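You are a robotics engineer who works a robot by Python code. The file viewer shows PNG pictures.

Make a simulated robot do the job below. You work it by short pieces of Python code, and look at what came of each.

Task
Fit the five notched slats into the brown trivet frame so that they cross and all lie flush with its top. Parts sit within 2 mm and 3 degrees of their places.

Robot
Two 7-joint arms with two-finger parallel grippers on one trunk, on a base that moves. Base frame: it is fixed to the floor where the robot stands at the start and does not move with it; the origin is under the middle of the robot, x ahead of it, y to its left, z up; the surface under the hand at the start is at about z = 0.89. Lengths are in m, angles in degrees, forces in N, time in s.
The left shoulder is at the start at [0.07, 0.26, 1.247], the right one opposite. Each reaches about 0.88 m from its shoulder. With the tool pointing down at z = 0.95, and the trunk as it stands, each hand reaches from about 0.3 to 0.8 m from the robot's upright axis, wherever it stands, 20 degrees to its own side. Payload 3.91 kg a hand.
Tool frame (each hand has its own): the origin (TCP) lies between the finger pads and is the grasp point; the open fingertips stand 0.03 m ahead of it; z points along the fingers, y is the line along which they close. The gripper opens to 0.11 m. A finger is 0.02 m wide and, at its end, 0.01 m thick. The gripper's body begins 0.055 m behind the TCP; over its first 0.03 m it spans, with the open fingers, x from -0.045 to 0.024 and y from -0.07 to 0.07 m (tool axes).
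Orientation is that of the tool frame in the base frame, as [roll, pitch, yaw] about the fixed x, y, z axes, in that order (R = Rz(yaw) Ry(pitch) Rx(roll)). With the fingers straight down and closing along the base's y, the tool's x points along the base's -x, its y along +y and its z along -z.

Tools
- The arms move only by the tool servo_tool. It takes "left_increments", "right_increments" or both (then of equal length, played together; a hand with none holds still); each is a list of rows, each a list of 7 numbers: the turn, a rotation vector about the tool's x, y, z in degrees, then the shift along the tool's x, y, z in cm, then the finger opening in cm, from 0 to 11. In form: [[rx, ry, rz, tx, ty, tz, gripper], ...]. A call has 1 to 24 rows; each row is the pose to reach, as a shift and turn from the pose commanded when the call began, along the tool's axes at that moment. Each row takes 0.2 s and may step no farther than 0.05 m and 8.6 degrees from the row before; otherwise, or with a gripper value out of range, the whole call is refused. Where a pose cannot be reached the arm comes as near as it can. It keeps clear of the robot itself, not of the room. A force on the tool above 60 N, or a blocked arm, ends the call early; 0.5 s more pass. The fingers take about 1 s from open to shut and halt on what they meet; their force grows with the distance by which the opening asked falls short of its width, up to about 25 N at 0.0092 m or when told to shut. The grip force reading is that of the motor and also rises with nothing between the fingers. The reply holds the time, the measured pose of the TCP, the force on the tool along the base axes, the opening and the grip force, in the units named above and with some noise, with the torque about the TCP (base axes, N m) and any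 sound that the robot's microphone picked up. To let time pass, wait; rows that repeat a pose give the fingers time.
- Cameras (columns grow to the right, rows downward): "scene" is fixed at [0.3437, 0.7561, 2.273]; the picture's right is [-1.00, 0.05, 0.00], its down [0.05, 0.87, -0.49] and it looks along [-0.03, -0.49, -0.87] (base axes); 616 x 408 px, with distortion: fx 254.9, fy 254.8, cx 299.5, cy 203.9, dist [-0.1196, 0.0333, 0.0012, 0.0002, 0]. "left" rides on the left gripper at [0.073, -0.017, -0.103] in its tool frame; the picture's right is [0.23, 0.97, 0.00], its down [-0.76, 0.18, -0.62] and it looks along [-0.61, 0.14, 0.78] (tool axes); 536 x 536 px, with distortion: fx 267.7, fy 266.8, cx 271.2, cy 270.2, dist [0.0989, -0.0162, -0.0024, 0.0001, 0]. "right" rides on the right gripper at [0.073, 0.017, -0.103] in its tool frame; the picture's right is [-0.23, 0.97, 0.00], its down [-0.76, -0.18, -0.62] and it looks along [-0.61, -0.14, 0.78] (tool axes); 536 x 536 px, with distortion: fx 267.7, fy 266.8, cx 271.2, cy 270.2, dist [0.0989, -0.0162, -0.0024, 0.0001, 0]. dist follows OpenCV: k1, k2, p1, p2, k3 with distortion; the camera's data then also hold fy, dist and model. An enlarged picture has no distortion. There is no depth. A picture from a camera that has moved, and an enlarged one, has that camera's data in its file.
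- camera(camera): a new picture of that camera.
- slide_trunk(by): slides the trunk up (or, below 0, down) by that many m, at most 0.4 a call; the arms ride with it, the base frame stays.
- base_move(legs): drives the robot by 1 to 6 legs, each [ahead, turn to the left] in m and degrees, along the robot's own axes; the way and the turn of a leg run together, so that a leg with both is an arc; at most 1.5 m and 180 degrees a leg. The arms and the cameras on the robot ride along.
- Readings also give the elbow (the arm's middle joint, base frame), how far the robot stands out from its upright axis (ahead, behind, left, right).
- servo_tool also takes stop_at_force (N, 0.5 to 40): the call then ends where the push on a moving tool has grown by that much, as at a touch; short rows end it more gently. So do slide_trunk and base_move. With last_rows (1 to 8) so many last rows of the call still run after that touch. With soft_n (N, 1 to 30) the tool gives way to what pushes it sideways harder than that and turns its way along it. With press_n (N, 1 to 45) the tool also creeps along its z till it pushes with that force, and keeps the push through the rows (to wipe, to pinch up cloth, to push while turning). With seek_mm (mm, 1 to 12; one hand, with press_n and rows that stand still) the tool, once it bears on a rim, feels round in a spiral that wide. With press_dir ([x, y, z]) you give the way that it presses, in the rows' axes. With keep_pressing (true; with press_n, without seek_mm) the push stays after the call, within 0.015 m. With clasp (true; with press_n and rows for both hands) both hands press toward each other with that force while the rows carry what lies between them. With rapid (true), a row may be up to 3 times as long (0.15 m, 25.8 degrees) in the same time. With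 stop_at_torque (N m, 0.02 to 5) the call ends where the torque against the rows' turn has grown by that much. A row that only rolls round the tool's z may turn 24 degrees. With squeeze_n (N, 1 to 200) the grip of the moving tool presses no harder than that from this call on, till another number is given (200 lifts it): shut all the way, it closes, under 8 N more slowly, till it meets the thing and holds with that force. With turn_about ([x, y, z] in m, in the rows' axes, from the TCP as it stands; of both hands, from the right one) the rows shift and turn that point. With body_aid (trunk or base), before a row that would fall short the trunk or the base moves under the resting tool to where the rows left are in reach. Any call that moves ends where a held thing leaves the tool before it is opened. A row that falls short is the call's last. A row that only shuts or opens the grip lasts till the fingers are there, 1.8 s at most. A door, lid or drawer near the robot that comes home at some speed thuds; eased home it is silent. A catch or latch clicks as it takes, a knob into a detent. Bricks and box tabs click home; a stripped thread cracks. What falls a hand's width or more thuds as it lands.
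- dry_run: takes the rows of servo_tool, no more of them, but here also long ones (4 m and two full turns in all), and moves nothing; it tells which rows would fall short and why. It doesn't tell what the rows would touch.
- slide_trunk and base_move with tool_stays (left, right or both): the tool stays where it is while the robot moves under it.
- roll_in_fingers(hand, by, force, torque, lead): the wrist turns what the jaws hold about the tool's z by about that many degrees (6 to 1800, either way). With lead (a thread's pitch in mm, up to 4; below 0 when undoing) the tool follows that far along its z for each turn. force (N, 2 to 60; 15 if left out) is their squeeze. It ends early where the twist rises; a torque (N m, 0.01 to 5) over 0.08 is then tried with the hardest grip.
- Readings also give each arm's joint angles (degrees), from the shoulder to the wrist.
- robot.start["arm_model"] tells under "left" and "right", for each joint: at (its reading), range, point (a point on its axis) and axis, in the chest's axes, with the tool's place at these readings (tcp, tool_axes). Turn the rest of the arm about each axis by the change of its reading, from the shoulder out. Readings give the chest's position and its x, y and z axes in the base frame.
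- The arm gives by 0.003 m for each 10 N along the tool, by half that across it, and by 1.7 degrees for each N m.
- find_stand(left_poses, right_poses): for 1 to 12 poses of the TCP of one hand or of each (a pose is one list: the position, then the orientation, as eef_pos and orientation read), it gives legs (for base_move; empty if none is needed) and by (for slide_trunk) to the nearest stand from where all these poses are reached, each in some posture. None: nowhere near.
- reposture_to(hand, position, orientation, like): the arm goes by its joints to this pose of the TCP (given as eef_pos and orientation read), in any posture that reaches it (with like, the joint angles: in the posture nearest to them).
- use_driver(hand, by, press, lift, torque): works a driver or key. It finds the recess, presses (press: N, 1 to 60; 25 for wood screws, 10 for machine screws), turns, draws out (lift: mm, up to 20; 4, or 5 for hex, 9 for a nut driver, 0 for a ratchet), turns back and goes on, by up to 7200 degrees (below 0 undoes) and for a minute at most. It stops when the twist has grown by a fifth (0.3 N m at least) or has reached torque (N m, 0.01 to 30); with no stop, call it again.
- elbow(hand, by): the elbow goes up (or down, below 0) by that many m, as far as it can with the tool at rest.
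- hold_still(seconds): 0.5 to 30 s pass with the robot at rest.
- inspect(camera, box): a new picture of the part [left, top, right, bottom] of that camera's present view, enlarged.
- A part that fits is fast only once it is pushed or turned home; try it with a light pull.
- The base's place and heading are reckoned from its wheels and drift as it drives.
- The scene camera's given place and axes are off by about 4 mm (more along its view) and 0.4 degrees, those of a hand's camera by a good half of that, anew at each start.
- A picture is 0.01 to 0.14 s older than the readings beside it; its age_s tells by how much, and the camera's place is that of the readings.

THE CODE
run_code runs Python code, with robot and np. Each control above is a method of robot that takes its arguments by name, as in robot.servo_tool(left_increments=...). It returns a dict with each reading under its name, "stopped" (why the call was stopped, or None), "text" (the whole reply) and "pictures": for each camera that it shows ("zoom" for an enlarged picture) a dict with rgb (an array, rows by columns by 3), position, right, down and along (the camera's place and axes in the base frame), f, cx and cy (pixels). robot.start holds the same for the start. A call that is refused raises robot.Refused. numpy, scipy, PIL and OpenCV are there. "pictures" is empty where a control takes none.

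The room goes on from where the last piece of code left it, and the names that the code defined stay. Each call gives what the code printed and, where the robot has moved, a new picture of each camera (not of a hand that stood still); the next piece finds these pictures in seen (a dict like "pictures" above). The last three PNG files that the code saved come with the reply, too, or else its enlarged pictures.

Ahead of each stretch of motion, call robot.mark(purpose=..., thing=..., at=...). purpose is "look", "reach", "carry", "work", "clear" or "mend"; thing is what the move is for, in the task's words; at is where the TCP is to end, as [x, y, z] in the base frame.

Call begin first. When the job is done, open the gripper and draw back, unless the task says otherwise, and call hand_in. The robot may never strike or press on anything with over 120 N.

Request:
begin()

```text
The code runs in /workdir/runs/start0.
time: 0.0
left_eef_pos: [0.3616, 0.5439, 1.1474]
left_orientation: [179.9, 0.1, 179.9]
left_force: [0.3, 0.7, -0.3]
left_ft_torque: [0.03, -0.02, -0.02]
left_width: 0.11
left_grasp_force: 0.1
left_joint angles: [-5.6, 121.8, 5.2, 114.3, -74.6, 28.0, 121.3]
left_elbow: [0.1197, 0.5804, 1.4446]
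right_eef_pos: [0.4522, 0.0681, 1.2099]
right_orientation: [180.0, 0.0, 179.9]
right_force: [-0.7, 0.3, -0.9]
right_ft_torque: [0.02, 0.01, -0.02]
right_width: 0.1098
right_grasp_force: 0.0
right_joint angles: [133.9, -10.2, -107.6, 84.9, -67.2, 45.2, -172.3]
right_elbow: [0.3421, -0.1632, 1.4952]
trunk travel left (down, up): [-0.757, 0.183]
robot x, y, heading: [-0.0007, -0.002, -0.1]
stands out: [0.5, 0.284, 0.662, 0.326]
chest position: [-0.0001, 0.0014, 1.2479]
chest axes: [[1.0, 0.0, -0.0001], [0.0, 1.0, -0.0003], [0.0001, 0.0003, 1.0]]
at 0 s; pictures: scene, right, left
```

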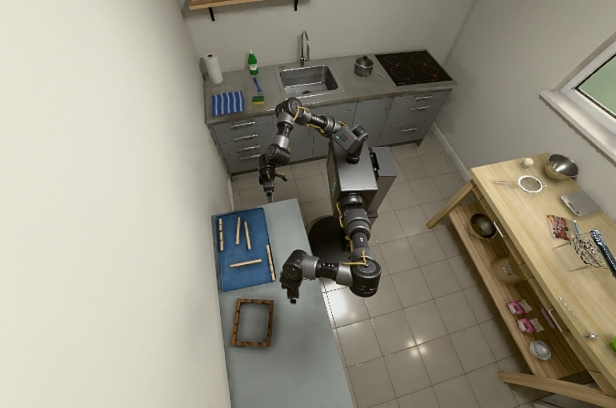

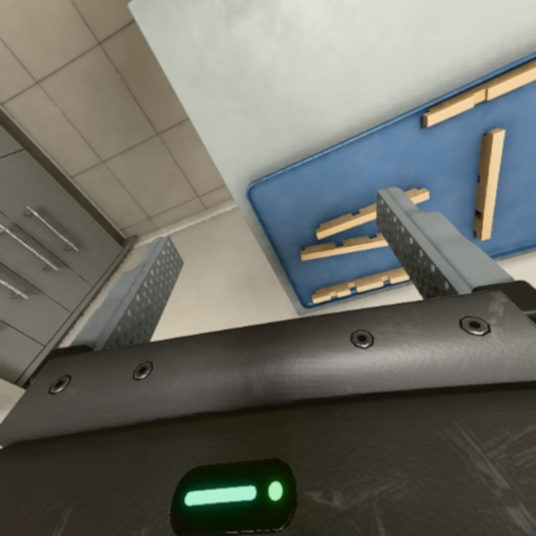

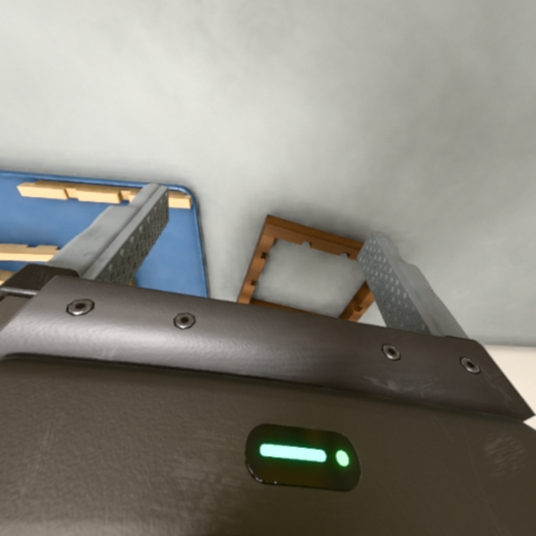

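```python
from PIL import Image
import cv2, json
print(robot.start.keys())
for k,p in robot.start['pictures'].items():
    print(k, {a:b for a,b in p.items() if a!='rgb'})
print(robot.start['arm_model'])
z1=robot.inspect(camera='scene',box=[200,200,295,295])
z2=robot.inspect(camera='scene',box=[217,288,287,358])
print(z1['text'])
print({a:b for a,b in z1['pictures']['zoom'].items() if a!='rgb'}, z1['pictures']['zoom']['rgb'].shape)
```

```text
dict_keys(['stopped', 'text', 'time', 'left_eef_pos', 'left_orientation', 'left_force', 'left_ft_torque', 'left_width', 'left_grasp_force', 'left_joint angles', 'left_elbow', 'right_eef_pos', 'right_orientation', 'right_force', 'right_ft_torque', 'right_width', 'right_grasp_force', 'right_joint angles', 'right_elbow', 'trunk travel left (down, up)', 'robot x, y, heading', 'stands out', 'chest position', 'chest axes', 'pictures', 'arm_model'])
scene {'position': array([0.3437, 0.7561, 2.273 ]), 'right': array([-0.9986,  0.052 ,  0.    ]), 'down': array([ 0.0453,  0.8697, -0.4915]), 'along': array([-0.0256, -0.4908, -0.8709]), 'f': 254.9, 'cx': 299.5, 'cy': 203.9, 'fy': 254.8, 'dist': array([-0.1196,  0.0333,  0.0012,  0.0002,  0.    ]), 'model': 'radial', 'age_s': 0.071}
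right {'position': array([0.3772, 0.0845, 1.3124]), 'right': array([ 0.2276,  0.9738, -0.0015]), 'down': array([ 0.7613, -0.177 ,  0.6237]), 'along': array([ 0.6071, -0.1431, -0.7816]), 'f': 267.7, 'cx': 271.2, 'cy': 270.2, 'fy': 266.8, 'dist': array([ 0.0989, -0.0162, -0.0024,  0.0001,  0.    ]), 'model': 'radial', 'age_s': 0.043}
left {'position': array([0.2875, 0.5268, 1.2485]), 'right': array([-0.2269,  0.9739,  0.    ]), 'down': array([0.7607, 0.1772, 0.6245]), 'along': array([ 0.6082,  0.1418, -0.7811]), 'f': 267.7, 'cx': 271.2, 'cy': 270.2, 'fy': 266.8, 'dist': array([ 0.0989, -0.0162, -0.0024,  0.0001,  0.    ]), 'model': 'radial', 'age_s': 0.028}
{'left': {'at': [-5.58, 121.77, 5.24, 114.34, -74.6, 27.95, 121.27], 'range': [[-66.0, 170.0], [-23.0, 147.0], [-147.0, 147.0], [2.0, 144.0], [-84.0, 84.0], [-115.0, 115.0], [-172.0, 172.0]], 'point': [[0.0698, 0.1874, 0.0001], [0.0698, 0.2598, 0.0002], [0.0756, 0.3563, 0.0597], [0.1202, 0.5799, 0.1979], [0.3406, 0.5119, 0.1582], [0.3596, 0.543, 0.0898], [0.3597, 0.543, 0.0348]], 'axis': [[0.0, -1.0, -0.0003], [0.9953, 0.0, -0.0972], [-0.0512, -0.85, -0.5243], [0.0087, 0.5246, -0.8513], [-0.4581, -0.7547, -0.4697], [-0.8546, 0.5193, -0.0008], [-0.0012, -0.0005, 1.0]], 'slides': [False, False, False, False, False, False, False], 'tcp': [0.3598, 0.5431, -0.1002], 'tool_axes': [[-1.0, 0.0003, -0.0012], [0.0003, 1.0, 0.0005], [0.0012, 0.0005, -1.0]]}, 'right': {'at': [133.94, -10.23, -107.56, 84.92, -67.2, 45.22, -172.35], 'range': [[-66.0, 170.0], [-23.0, 147.0], [-147.0, 147.0], [2.0, 144.0], [-84.0, 84.0], [-115.0, 115.0], [-172.0, 172.0]], 'point': [[0.0698, -0.1881, 0.0], [0.0698, -0.2605, 0.0], [0.1503, -0.2404, 0.0775], [0.3407, -0.1643, 0.2481], [0.3971, 0.0592, 0.2069], [0.4516, 0.0665, 0.1523], [0.4516, 0.0665, 0.0973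]], 'axis': [[0.0, -1.0, -0.0003], [0.694, 0.0002, -0.72], [0.7085, 0.1773, 0.683], [-0.7002, 0.2967, 0.6493], [0.698, 0.0936, 0.71], [-0.1332, 0.9911, 0.0004], [0.0001, 0.0004, -1.0]], 'slides': [False, False, False, False, False, False, False], 'tcp': [0.4517, 0.0666, -0.0377], 'tool_axes': [[-1.0, 0.0, -0.0001], [0.0, 1.0, 0.0004], [0.0001, 0.0004, -1.0]]}}
4.19 times; it has an f, cx and cy of its own
{'position': array([0.3437, 0.7561, 2.273 ]), 'right': array([-0.9986,  0.052 ,  0.    ]), 'down': array([ 0.0453,  0.8697, -0.4915]), 'along': array([-0.0256, -0.4908, -0.8709]), 'f': 1066.8, 'cx': 532.6, 'cy': 16.9, 'age_s': 0.071} (411, 616, 3)
at 0 s; pictures: 002_zoom.png, 003_zoom.png
```

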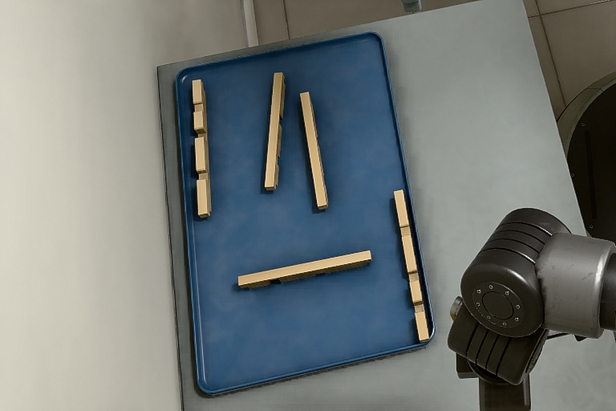

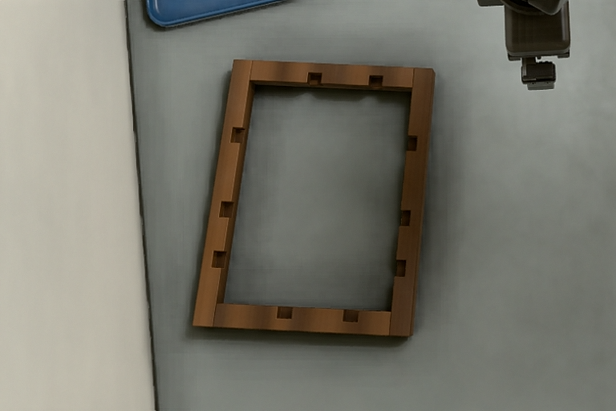

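```python
import os
def proj(p, X):
    X=np.atleast_2d(np.array(X,float))-p['position']
    x=X@p['right']/(X@p['along']); y=X@p['down']/(X@p['along'])
    if 'dist' in p and p['dist'] is not None:
        k1,k2,p1,p2,k3=p['dist']; r2=x*x+y*y; s=1+k1*r2+k2*r2*r2+k3*r2**3
        x,y=x*s+2*p1*x*y+p2*(r2+2*x*x), y*s+p1*(r2+2*y*y)+2*p2*x*y
    return np.stack([p['f']*x+p['cx'], p.get('fy',p['f'])*y+p['cy']],1)
def ray(p, uv):
    uv=np.atleast_2d(np.array(uv,float))
    if 'dist' in p and p['dist'] is not None:
        K=np.array([[p['f'],0,p['cx']],[0,p.get('fy',p['f']),p['cy']],[0,0,1]])
        xy=cv2.undistortPointsIter(uv.reshape(-1,1,2),K,np.array(p['dist']),None,None,(3,100,1e-10)).reshape(-1,2)
    else:
        xy=(uv-[p['cx'],p['cy']])/p['f']
    d=xy[:,:1]*p['right']+xy[:,1:]*p['down']+p['along']
    return d/np.linalg.norm(d,axis=1,keepdims=True)
def onz(p, uv, z):
    d=ray(p,uv); t=(z-p['position'][2])/d[:,2]
    return p['position']+d*t[:,None]
def tri(obs):
    A=np.zeros((3,3));b=np.zeros(3)
    for p,uv in obs:
        d=ray(p,uv)[0]; M=np.eye(3)-np.outer(d,d); A+=M;b+=M@p['position']
    X=np.linalg.solve(A,b)
    res=[np.linalg.norm(np.cross(X-p['position'],ray(p,uv)[0])) for p,uv in obs]
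    return X,res
def save(p,name,s=2,box=None):
    im=Image.fromarray(p['rgb'] if isinstance(p,dict) else p)
    if box: im=im.crop(box)
    im.resize((int(im.width*s),int(im.height*s)),Image.BICUBIC).save(name)
def zoom(cam,box):
    return robot.inspect(camera=cam,box=[int(b) for b in box])['pictures']['zoom']
np.set_printoptions(precision=4,suppress=True,linewidth=160)
S_tray=z1['pictures']['zoom']; S_frame=z2['pictures']['zoom']
R1=zoom('right',[290,175,440,325]); R2=zoom('right',[400,50,535,250]); L1=zoom('left',[225,190,395,350])
save(R1,'a.png',2);save(R2,'b.png',2);save(L1,'c.png',2)
print(R1['rgb'].shape,R1['f'],S_frame['f'])
```

```text
(536, 536, 3) 964.0 1353.2
at 0 s; pictures: a.png, b.png, c.png
```

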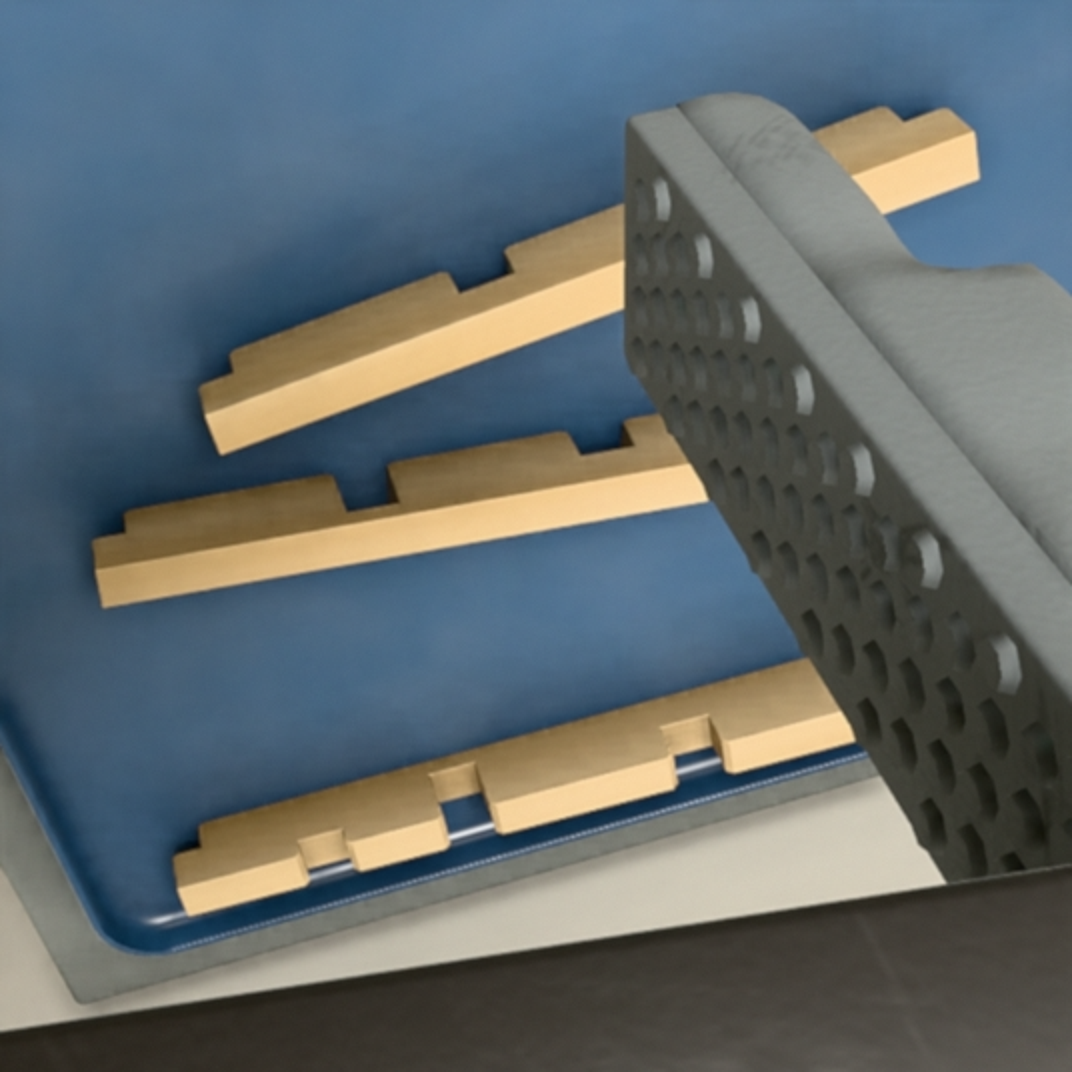

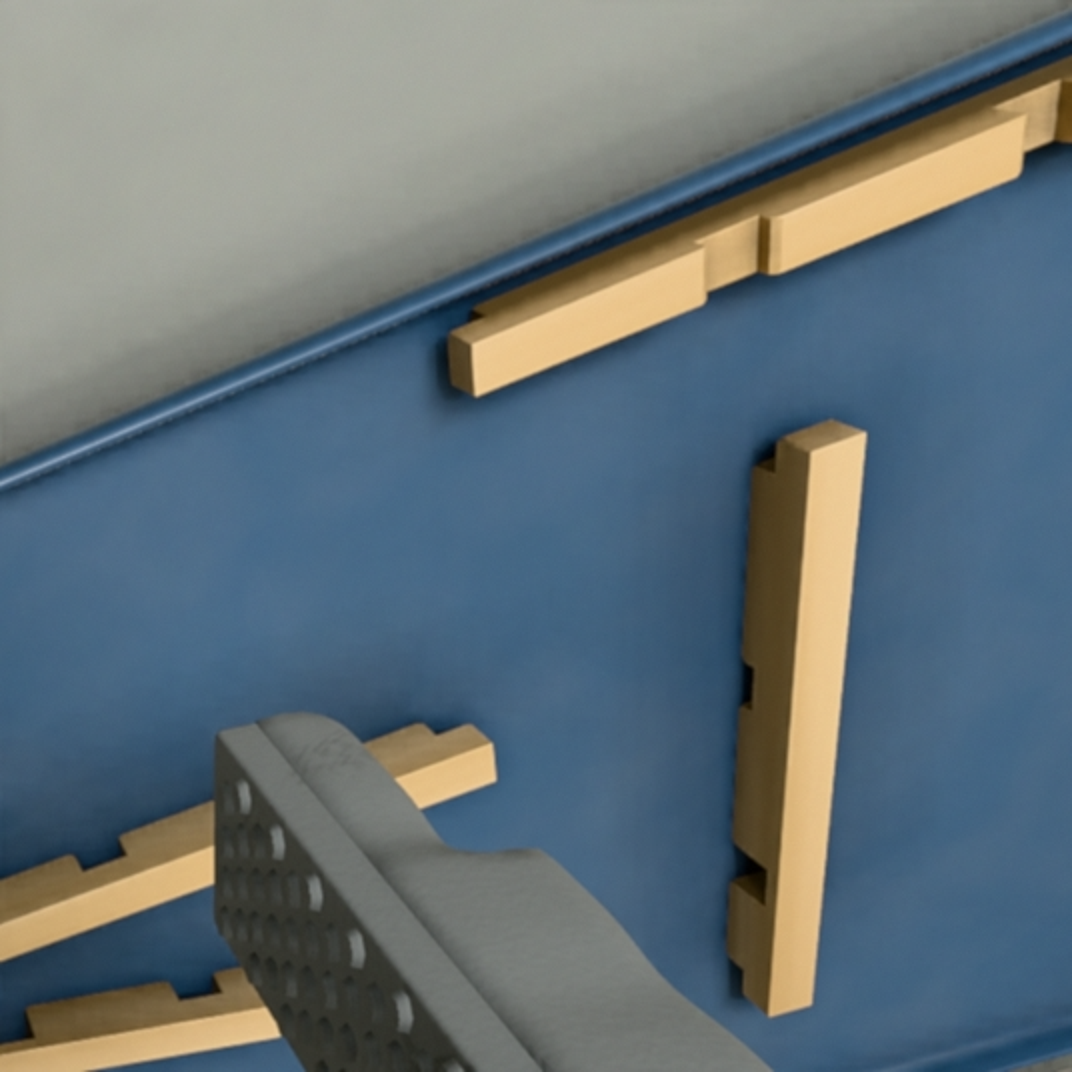

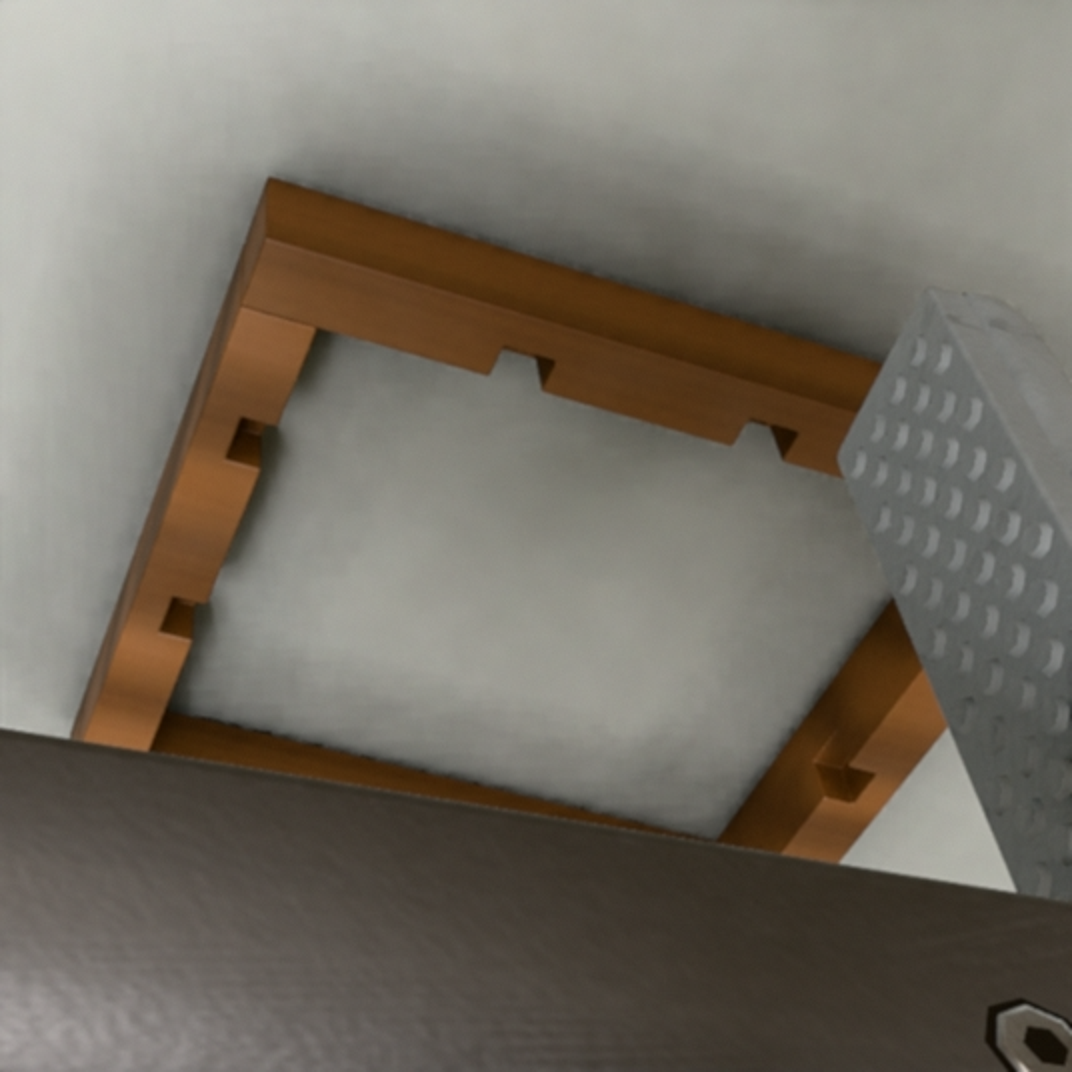

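```python
SA=zoom('scene',[210,205,272,260]); SB=zoom('scene',[222,238,284,290]); SF=zoom('scene',[222,294,282,354])
print(SA['f'],SB['f'],SF['f'])
save(SA,'a.png',2.5);save(SB,'b.png',2.5);save(SF,'c.png',2.5)
```

```text
1865.1 1938.4 1579.3
at 0 s; pictures: a.png, b.png, c.png
```

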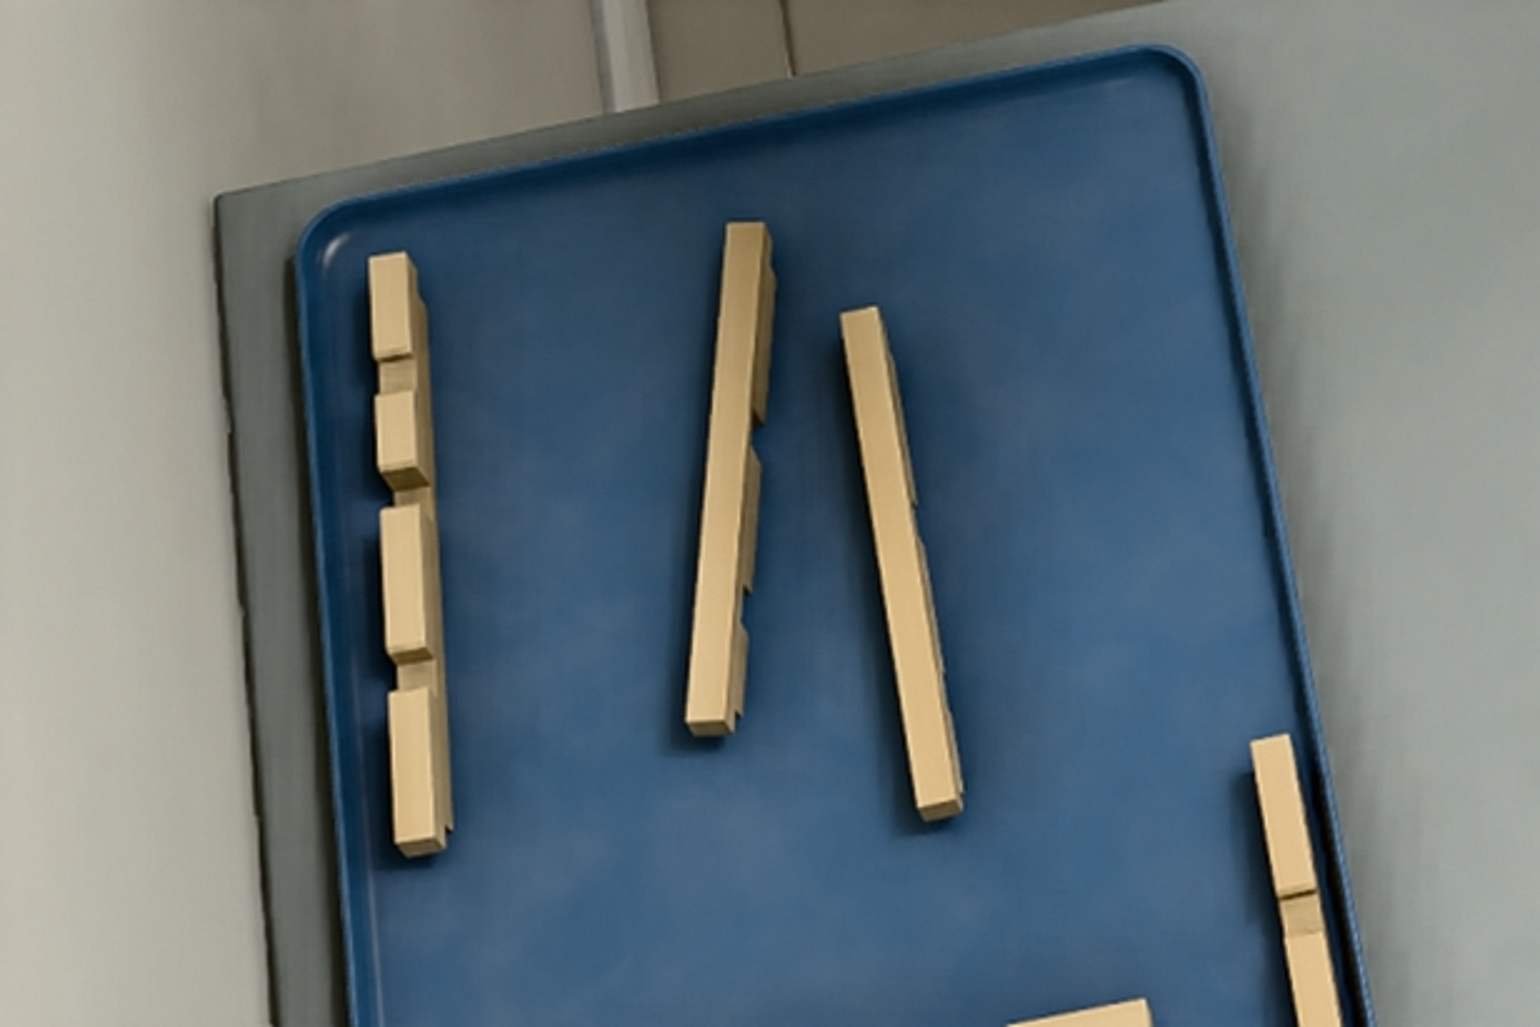

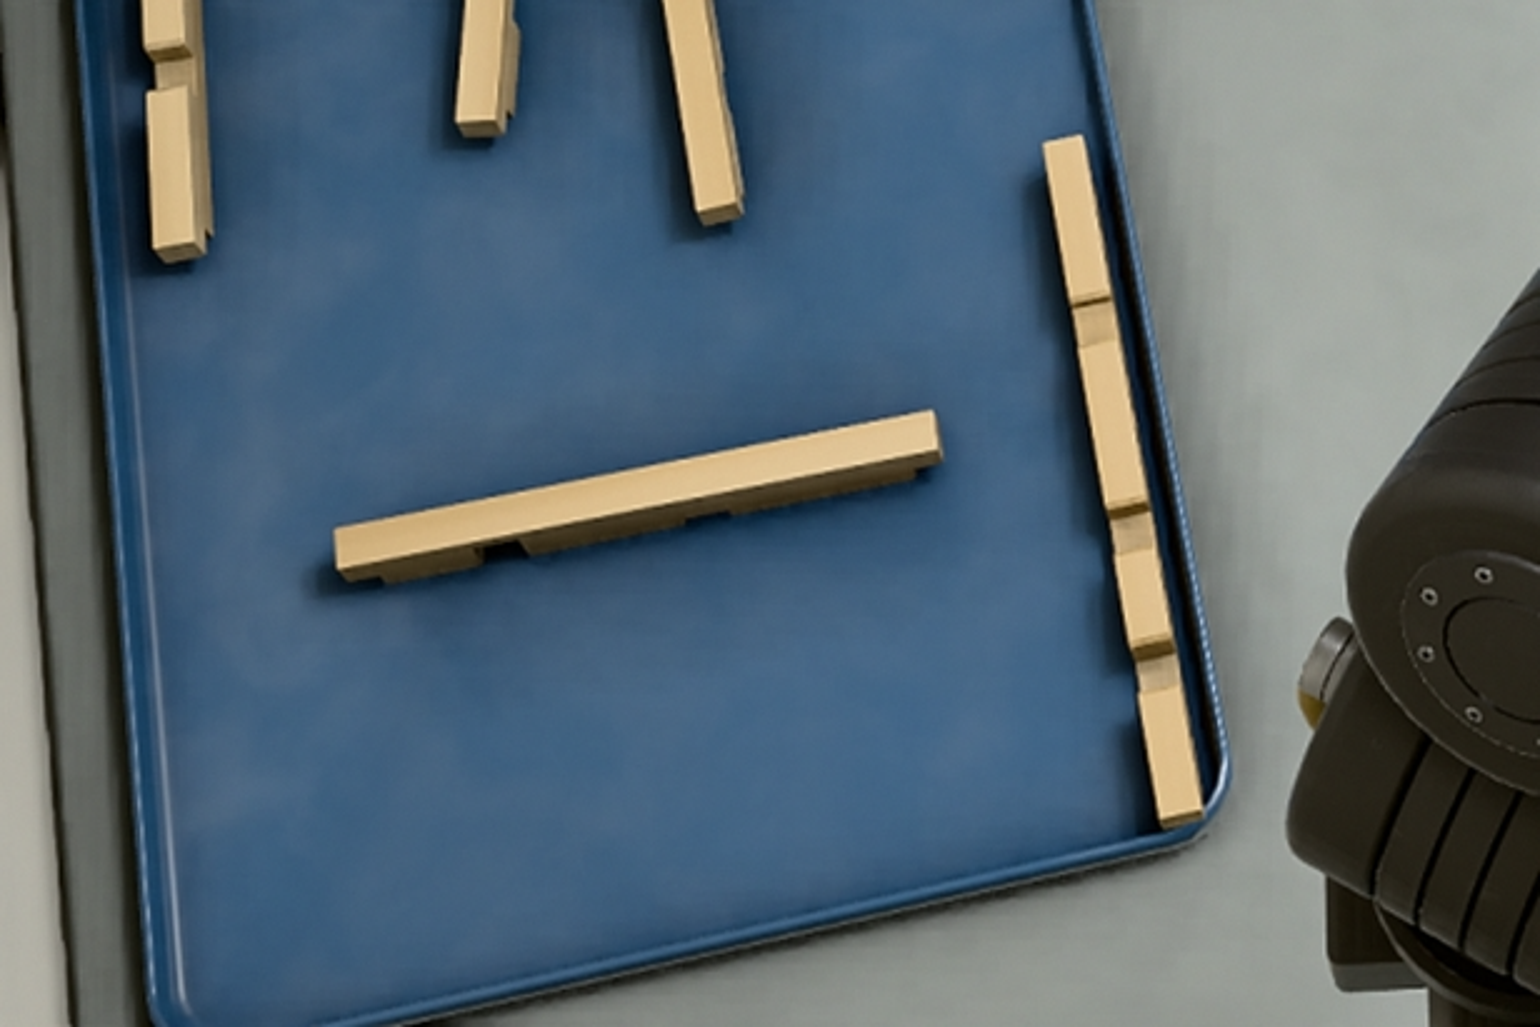

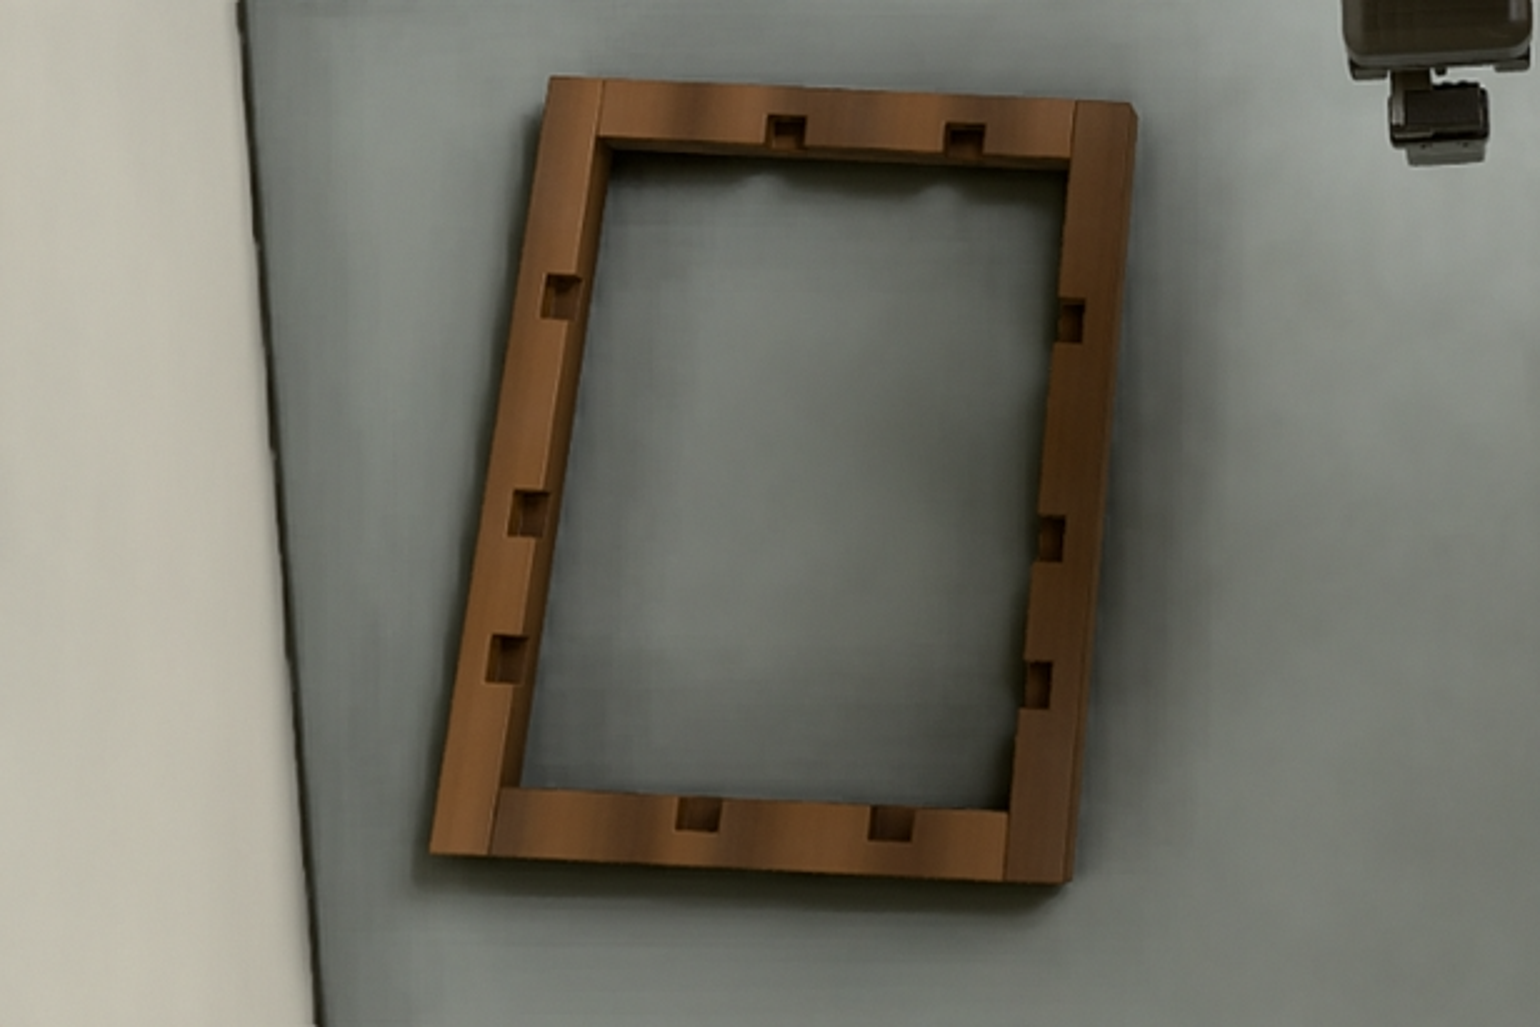

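```python
def U(uv,s): return (np.array(uv,float)+0.5)/s-0.5
print('frame')
for a,b in [((1130,103),(267,238)),((1070,158),(316,328)),((984,124),(243,418)),((947,123),(227,456)),((806,117),(174,597)),((769,115),(160,629)),((1085,299),(503,348)),((1082,343),(555,360)),((1065,517),(750,420)),((1062,562),(797,432)),((912,842),(875,774)),((868,840),(853,801)),((1137,117),(270,177))]:
    print(tri([(SF,U(a,2.5)),(L1,U(b,2))]))
print('slats')
for a,b in [((368,257),(188,916)),((406,253),(178,880)),((727,223),(102,607)),((765,222),(98,568)),((839,313),(221,455)),((876,307),(207,415)),((959,795),(975,130)),((918,804),(980,179))]:
    print(tri([(SA,U(a,2.5)),(R1,U(b,2))]))
for a,b in [((1043,143),(475,397)),((1082,135),(470,343)),((933,409),(809,448)),((940,447),(867,432)),((334,528),(770,1016)),((336,569),(812,1006))]:
    print(tri([(SB,U(a,2.5)),(R2,U(b,2))]))
```

```text
frame
(array([0.4615, 0.5561, 0.9313]), [np.float64(0.00542895771901263), np.float64(0.005428957719012665)])
(array([0.4807, 0.5714, 0.931 ]), [np.float64(0.005263498450207371), np.float64(0.0052634984502073065)])
(array([0.5085, 0.5604, 0.9294]), [np.float64(0.005923161809923628), np.float64(0.005923161809923629)])
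(array([0.5207, 0.5592, 0.9279]), [np.float64(0.005839440777407747), np.float64(0.005839440777407709)])
(array([0.5664, 0.5551, 0.9268]), [np.float64(0.00589534997349048), np.float64(0.0058953499734904526)])
(array([0.5786, 0.5537, 0.9257]), [np.float64(0.0058787515672383064), np.float64(0.005878751567238287)])
(array([0.4752, 0.6126, 0.9332]), [np.float64(0.0047383068202413925), np.float64(0.0047383068202414835)])
(array([0.4761, 0.6249, 0.9324]), [np.float64(0.004663155416116968), np.float64(0.004663155416116598)])
(array([0.481 , 0.6729, 0.933 ]), [np.float64(0.004238080512819022), np.float64(0.0042380805128189505)])
(array([0.4819, 0.6849, 0.9324]), [np.float64(0.004065186434042061), np.float64(0.0040651864340422485)])
(array([0.536 , 0.7416, 0.9634]), [np.float64(0.01694140779164408), np.float64(0.01694140779164418)])
(array([0.548 , 0.7409, 0.9621]), [np.float64(0.0160016454705814), np.float64(0.016001645470581242)])
(array([0.4616, 0.5564, 0.9038]), [np.float64(0.005533625203121274), np.float64(0.005533625203121437)])
slats
(array([0.785 , 0.0765, 0.9254]), [np.float64(0.0029109763739232296), np.float64(0.002910976373923198)])
(array([0.7733, 0.0751, 0.923 ]), [np.float64(0.0036211554874961784), np.float64(0.0036211554874961346)])
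(array([0.6705, 0.0702, 0.926 ]), [np.float64(0.0028135823072733116), np.float64(0.002813582307273017)])
(array([0.6579, 0.0711, 0.9271]), [np.float64(0.0029683654830421117), np.float64(0.002968365483042073)])
(array([0.6321, 0.1047, 0.9274]), [np.float64(0.0028645822849944825), np.float64(0.0028645822849946417)])
(array([0.6205, 0.103 , 0.9272]), [np.float64(0.0027333314075522748), np.float64(0.0027333314075523515)])
(array([0.587 , 0.2672, 0.9292]), [np.float64(0.0021852893218253185), np.float64(0.0021852893218252773)])
(array([0.599 , 0.2695, 0.929 ]), [np.float64(0.002458737957528307), np.float64(0.0024587379575283694)])
(array([0.4996, 0.2542, 0.9286]), [np.float64(0.0017949557199767633), np.float64(0.0017949557199765883)])
(array([0.4882, 0.2522, 0.9281]), [np.float64(0.001974356655542004), np.float64(0.0019743566555421857)])
(array([0.5296, 0.3318, 0.9271]), [np.float64(0.002247351715758896), np.float64(0.002247351715758759)])
(array([0.5278, 0.3431, 0.9285]), [np.float64(0.0016462540263551507), np.float64(0.0016462540263552483)])
(array([0.6965, 0.3579, 0.9271]), [np.float64(0.0025158088067965163), np.float64(0.002515808806796626)])
(array([0.6953, 0.3694, 0.927 ]), [np.float64(0.0021996196422822013), np.float64(0.0021996196422819914)])
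at 0 s; pictures: none, as the robot has not moved
```

```python
SW=zoom('scene',[190,140,330,230]); RW=zoom('right',[110,150,330,330]); LW=zoom('left',[0,140,220,300])
save(SW,'a.png',2);save(RW,'b.png',2);save(LW,'c.png',2)
print('table corner',tri([(SA,U((217,197),2.5)),(R1,U((84,1003),2))]))
print('table far edge',onz(SA,U([(217,197),(273,1020)],2.5),0.9),onz(SF,U([(244,0),(325,1020)],2.5),0.9))
print('floor/baseboard',onz(SA,U([(645,0),(660,100)],2.5),0.0))
print('table near edge',onz(S_tray,[(520,0),(583,232)],0.9),onz(robot.start['pictures']['scene'],[(355,407)],0.9))
print('frame',onz(SF,U([(551,76),(1130,103),(1065,883),(429,852)],2.5),0.925))
print('LA',onz(SA,U([(387,255),(415,841)],2.5),0.925))
print('LB',onz(SB,U([(1062,139),(1180,817)],2.5),0.925))
print('S1',onz(SA,U([(746,222),(706,721)],2.5),0.925))
print('S2',onz(SA,U([(858,310),(938,800)],2.5),0.925))
print('S3',onz(SB,U([(936,428),(335,548)],2.5),0.925))
```

```text
table corner (array([0.8462, 0.0382, 0.8975]), [np.float64(0.003285277238281854), np.float64(0.003285277238281832)])
table far edge [[0.8473 0.0361 0.9   ]
 [0.7971 0.3157 0.9   ]] [[0.7609 0.4989 0.9   ]
 [0.7055 0.7908 0.9   ]]
floor/baseboard [[ 0.9535 -0.5474  0.    ]
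 [ 0.9405 -0.4834  0.    ]]
table near edge [[ 0.3206 -0.0475  0.9   ]
 [ 0.2536  0.3131  0.9   ]] [[0.1092 1.0399 0.9   ]]
frame [[0.6517 0.5324 0.925 ]
 [0.4649 0.5504 0.925 ]
 [0.4843 0.7668 0.925 ]
 [0.6724 0.7491 0.925 ]]
LA [[0.781  0.0731 0.925 ]
 [0.7525 0.2706 0.925 ]]
LB [[0.4963 0.2514 0.925 ]
 [0.4622 0.448  0.925 ]]
S1 [[0.6666 0.0672 0.925 ]
 [0.6678 0.237  0.925 ]]
S2 [[0.6289 0.1005 0.925 ]
 [0.5961 0.2659 0.925 ]]
S3 [[0.5311 0.336  0.925 ]
 [0.6986 0.3616 0.925 ]]
at 0 s; pictures: a.png, b.png, c.png
```

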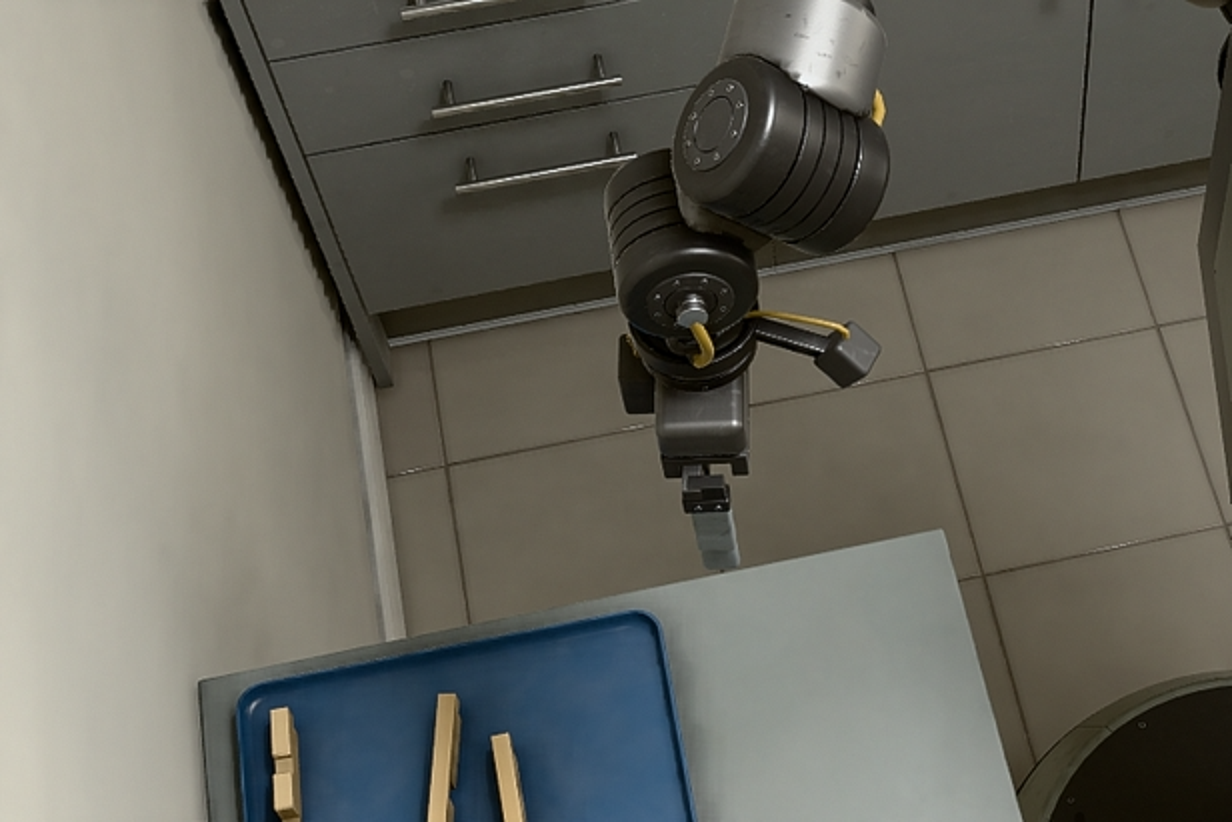

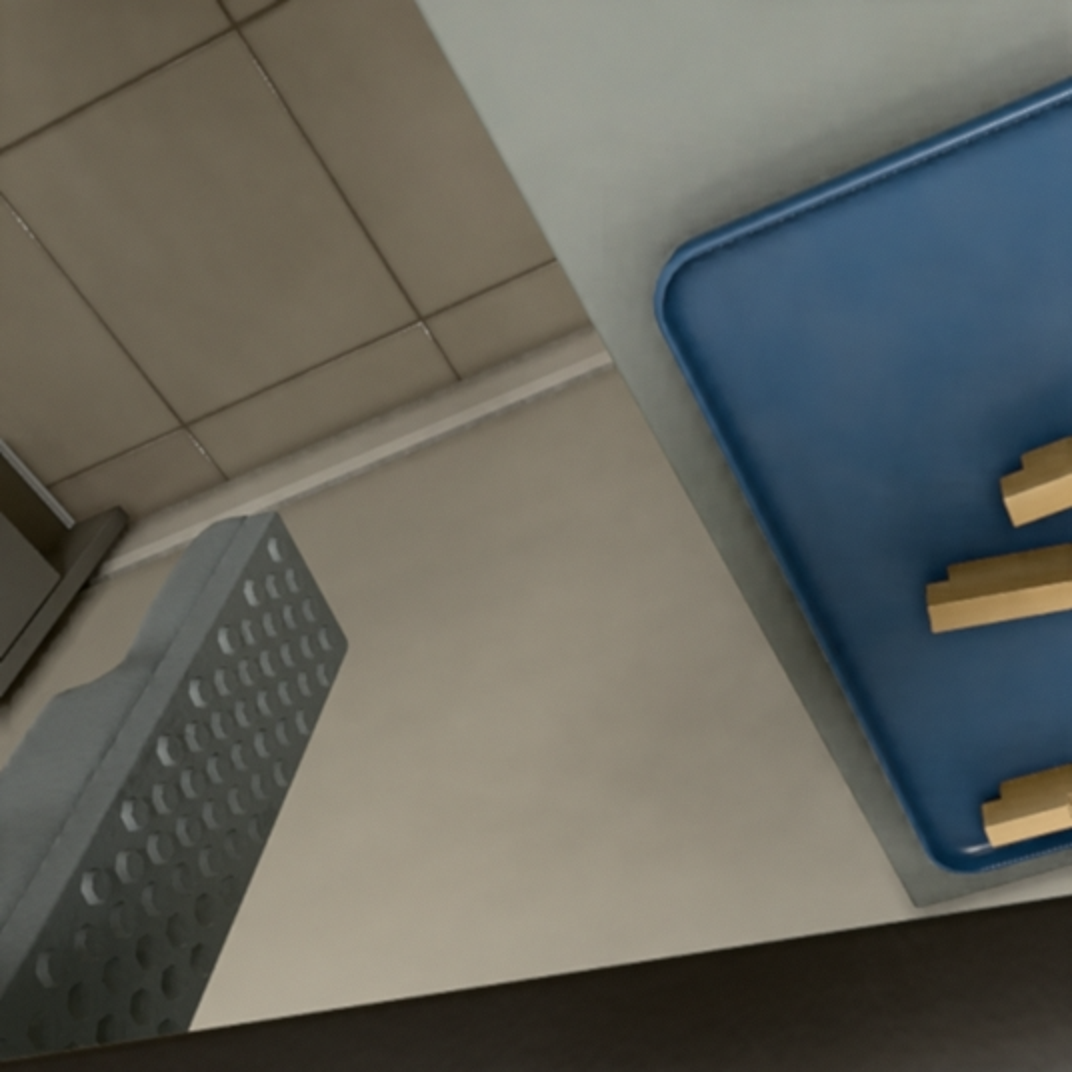

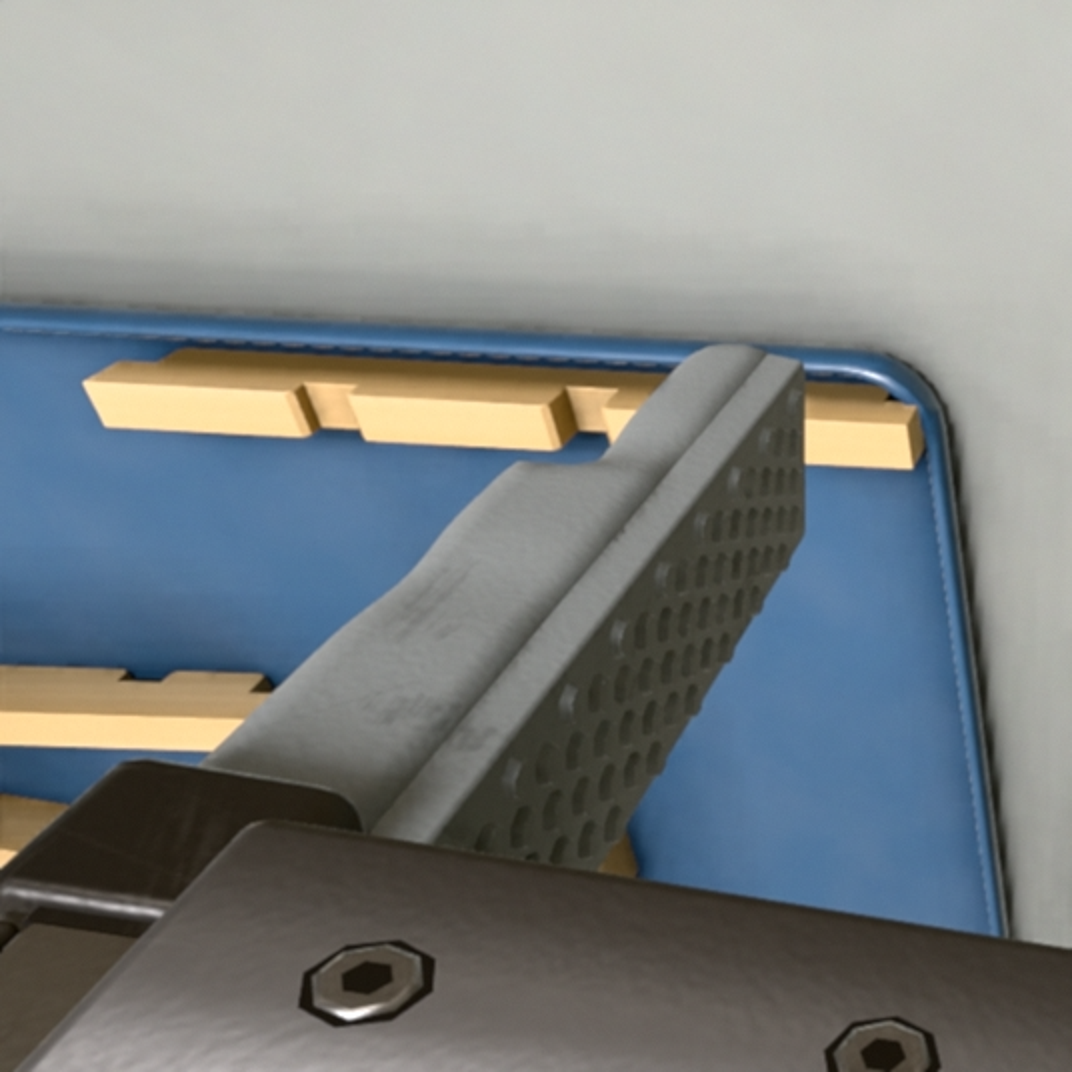

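```python
from scipy.spatial.transform import Rotation as Rot
from scipy.optimize import least_squares
a=onz(RW,U([(228,481),(460,380),(590,324)],2),0.0); print('floor edge by right cam',a)
b=onz(SW,U([(378,400),(402,635)],2),0.0); print('by scene',b)
n=np.array([np.cos(np.radians(10.6)),np.sin(np.radians(10.6)),0])
print('n.x floor edge',a@n,b@n,'table edge',np.array([0.8462,0.0382,0])@n,'LA',np.array([0.767,0.172,0])@n)
for h in [0.06,0.08,0.1]:
    print(h,onz(RW,U([(610,367),(300,503)],2),h)@n,onz(SW,U([(349,380),(383,637)],2),h)@n, 'front',onz(RW,U([(605,352),(300,487)],2),h)@n,onz(SW,U([(357,380),(392,637)],2),h)@n)
def pose(r,h='left'):
    return np.array(r[h+'_eef_pos']),Rot.from_euler('xyz',r[h+'_orientation'],degrees=True).as_matrix()
P0,R0=pose(robot.start)
def intool(p,P,R):
    q=dict(p); q['position']=R.T@(p['position']-P)
    for k in ['right','down','along']: q[k]=R.T@p[k]
    return q
pl=intool(robot.start['pictures']['left'],P0,R0)
print({k:pl[k] for k in ['position','right','down','along']})
print('body edge',onz(pl,[(57,277),(481,341)],-0.055))
print('tips',onz(intool(LW,P0,R0),U([(803,362),(804,535),(766,351)],2),0.03),onz(intool(L1,P0,R0),U([(925,290),(838,462)],2),0.03))
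print(robot.start['left_eef_pos'],robot.start['left_orientation'],robot.start['left_joint angles'])
for i in range(4):
    r=robot.camera(camera='left'); p=r['pictures']['left']; print(r.keys(), repr(p['position'].tolist()),p['right'].tolist())
G1=zoom('scene',[268,240,320,310]);G2=zoom('scene',[245,135,300,210])
save(G1,'a.png',2);save(G2,'b.png',2)
```

```text
floor edge by right cam [[ 0.9765 -0.6937  0.    ]
 [ 0.9201 -0.3944  0.    ]
 [ 0.8916 -0.2399  0.    ]]
by scene [[ 1.0016 -0.8211  0.    ]
 [ 0.9466 -0.4846  0.    ]]
n.x floor edge [0.8323 0.8319 0.8323] [0.8335 0.8413] table edge 0.8387868340437586 LA 0.785551045103096
0.06 [0.8602 0.8654] [0.8555 0.8531] front [0.8439 0.849 ] [0.846  0.8431]
0.08 [0.8527 0.8577] [0.8521 0.8497] front [0.8366 0.8416] [0.8426 0.8398]
0.1 [0.8451 0.8501] [0.8487 0.8463] front [0.8293 0.8342] [0.8393 0.8365]
{'position': array([ 0.0739, -0.0171, -0.1013]), 'right': array([0.2286, 0.9735, 0.0013]), 'down': array([-0.7615,  0.1796, -0.6229]), 'along': array([-0.6066,  0.1415,  0.7824])}
body edge [[ 0.0255 -0.053  -0.055 ]
 [ 0.0274  0.0503 -0.055 ]]
tips [[ 0.0116 -0.0548  0.03  ]
 [-0.0072 -0.0547  0.03  ]
 [ 0.0119 -0.0582  0.03  ]] [[ 0.0118  0.0542  0.03  ]
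 [-0.0073  0.0546  0.03  ]]
[0.3616, 0.5439, 1.1474] [179.9, 0.1, 179.9] [-5.6, 121.8, 5.2, 114.3, -74.6, 28.0, 121.3]
dict_keys(['stopped', 'text', 'taken', 'pictures']) [0.2875, 0.5268, 1.2485] [-0.2269, 0.9739, 0.0]
dict_keys(['stopped', 'text', 'taken', 'pictures']) [0.2875, 0.5268, 1.2485] [-0.2269, 0.9739, 0.0]
dict_keys(['stopped', 'text', 'taken', 'pictures']) [0.2875, 0.5268, 1.2485] [-0.2269, 0.9739, 0.0]
dict_keys(['stopped', 'text', 'taken', 'pictures']) [0.2875, 0.5268, 1.2485] [-0.2269, 0.9739, 0.0]
at 0 s; pictures: a.png, b.png
```

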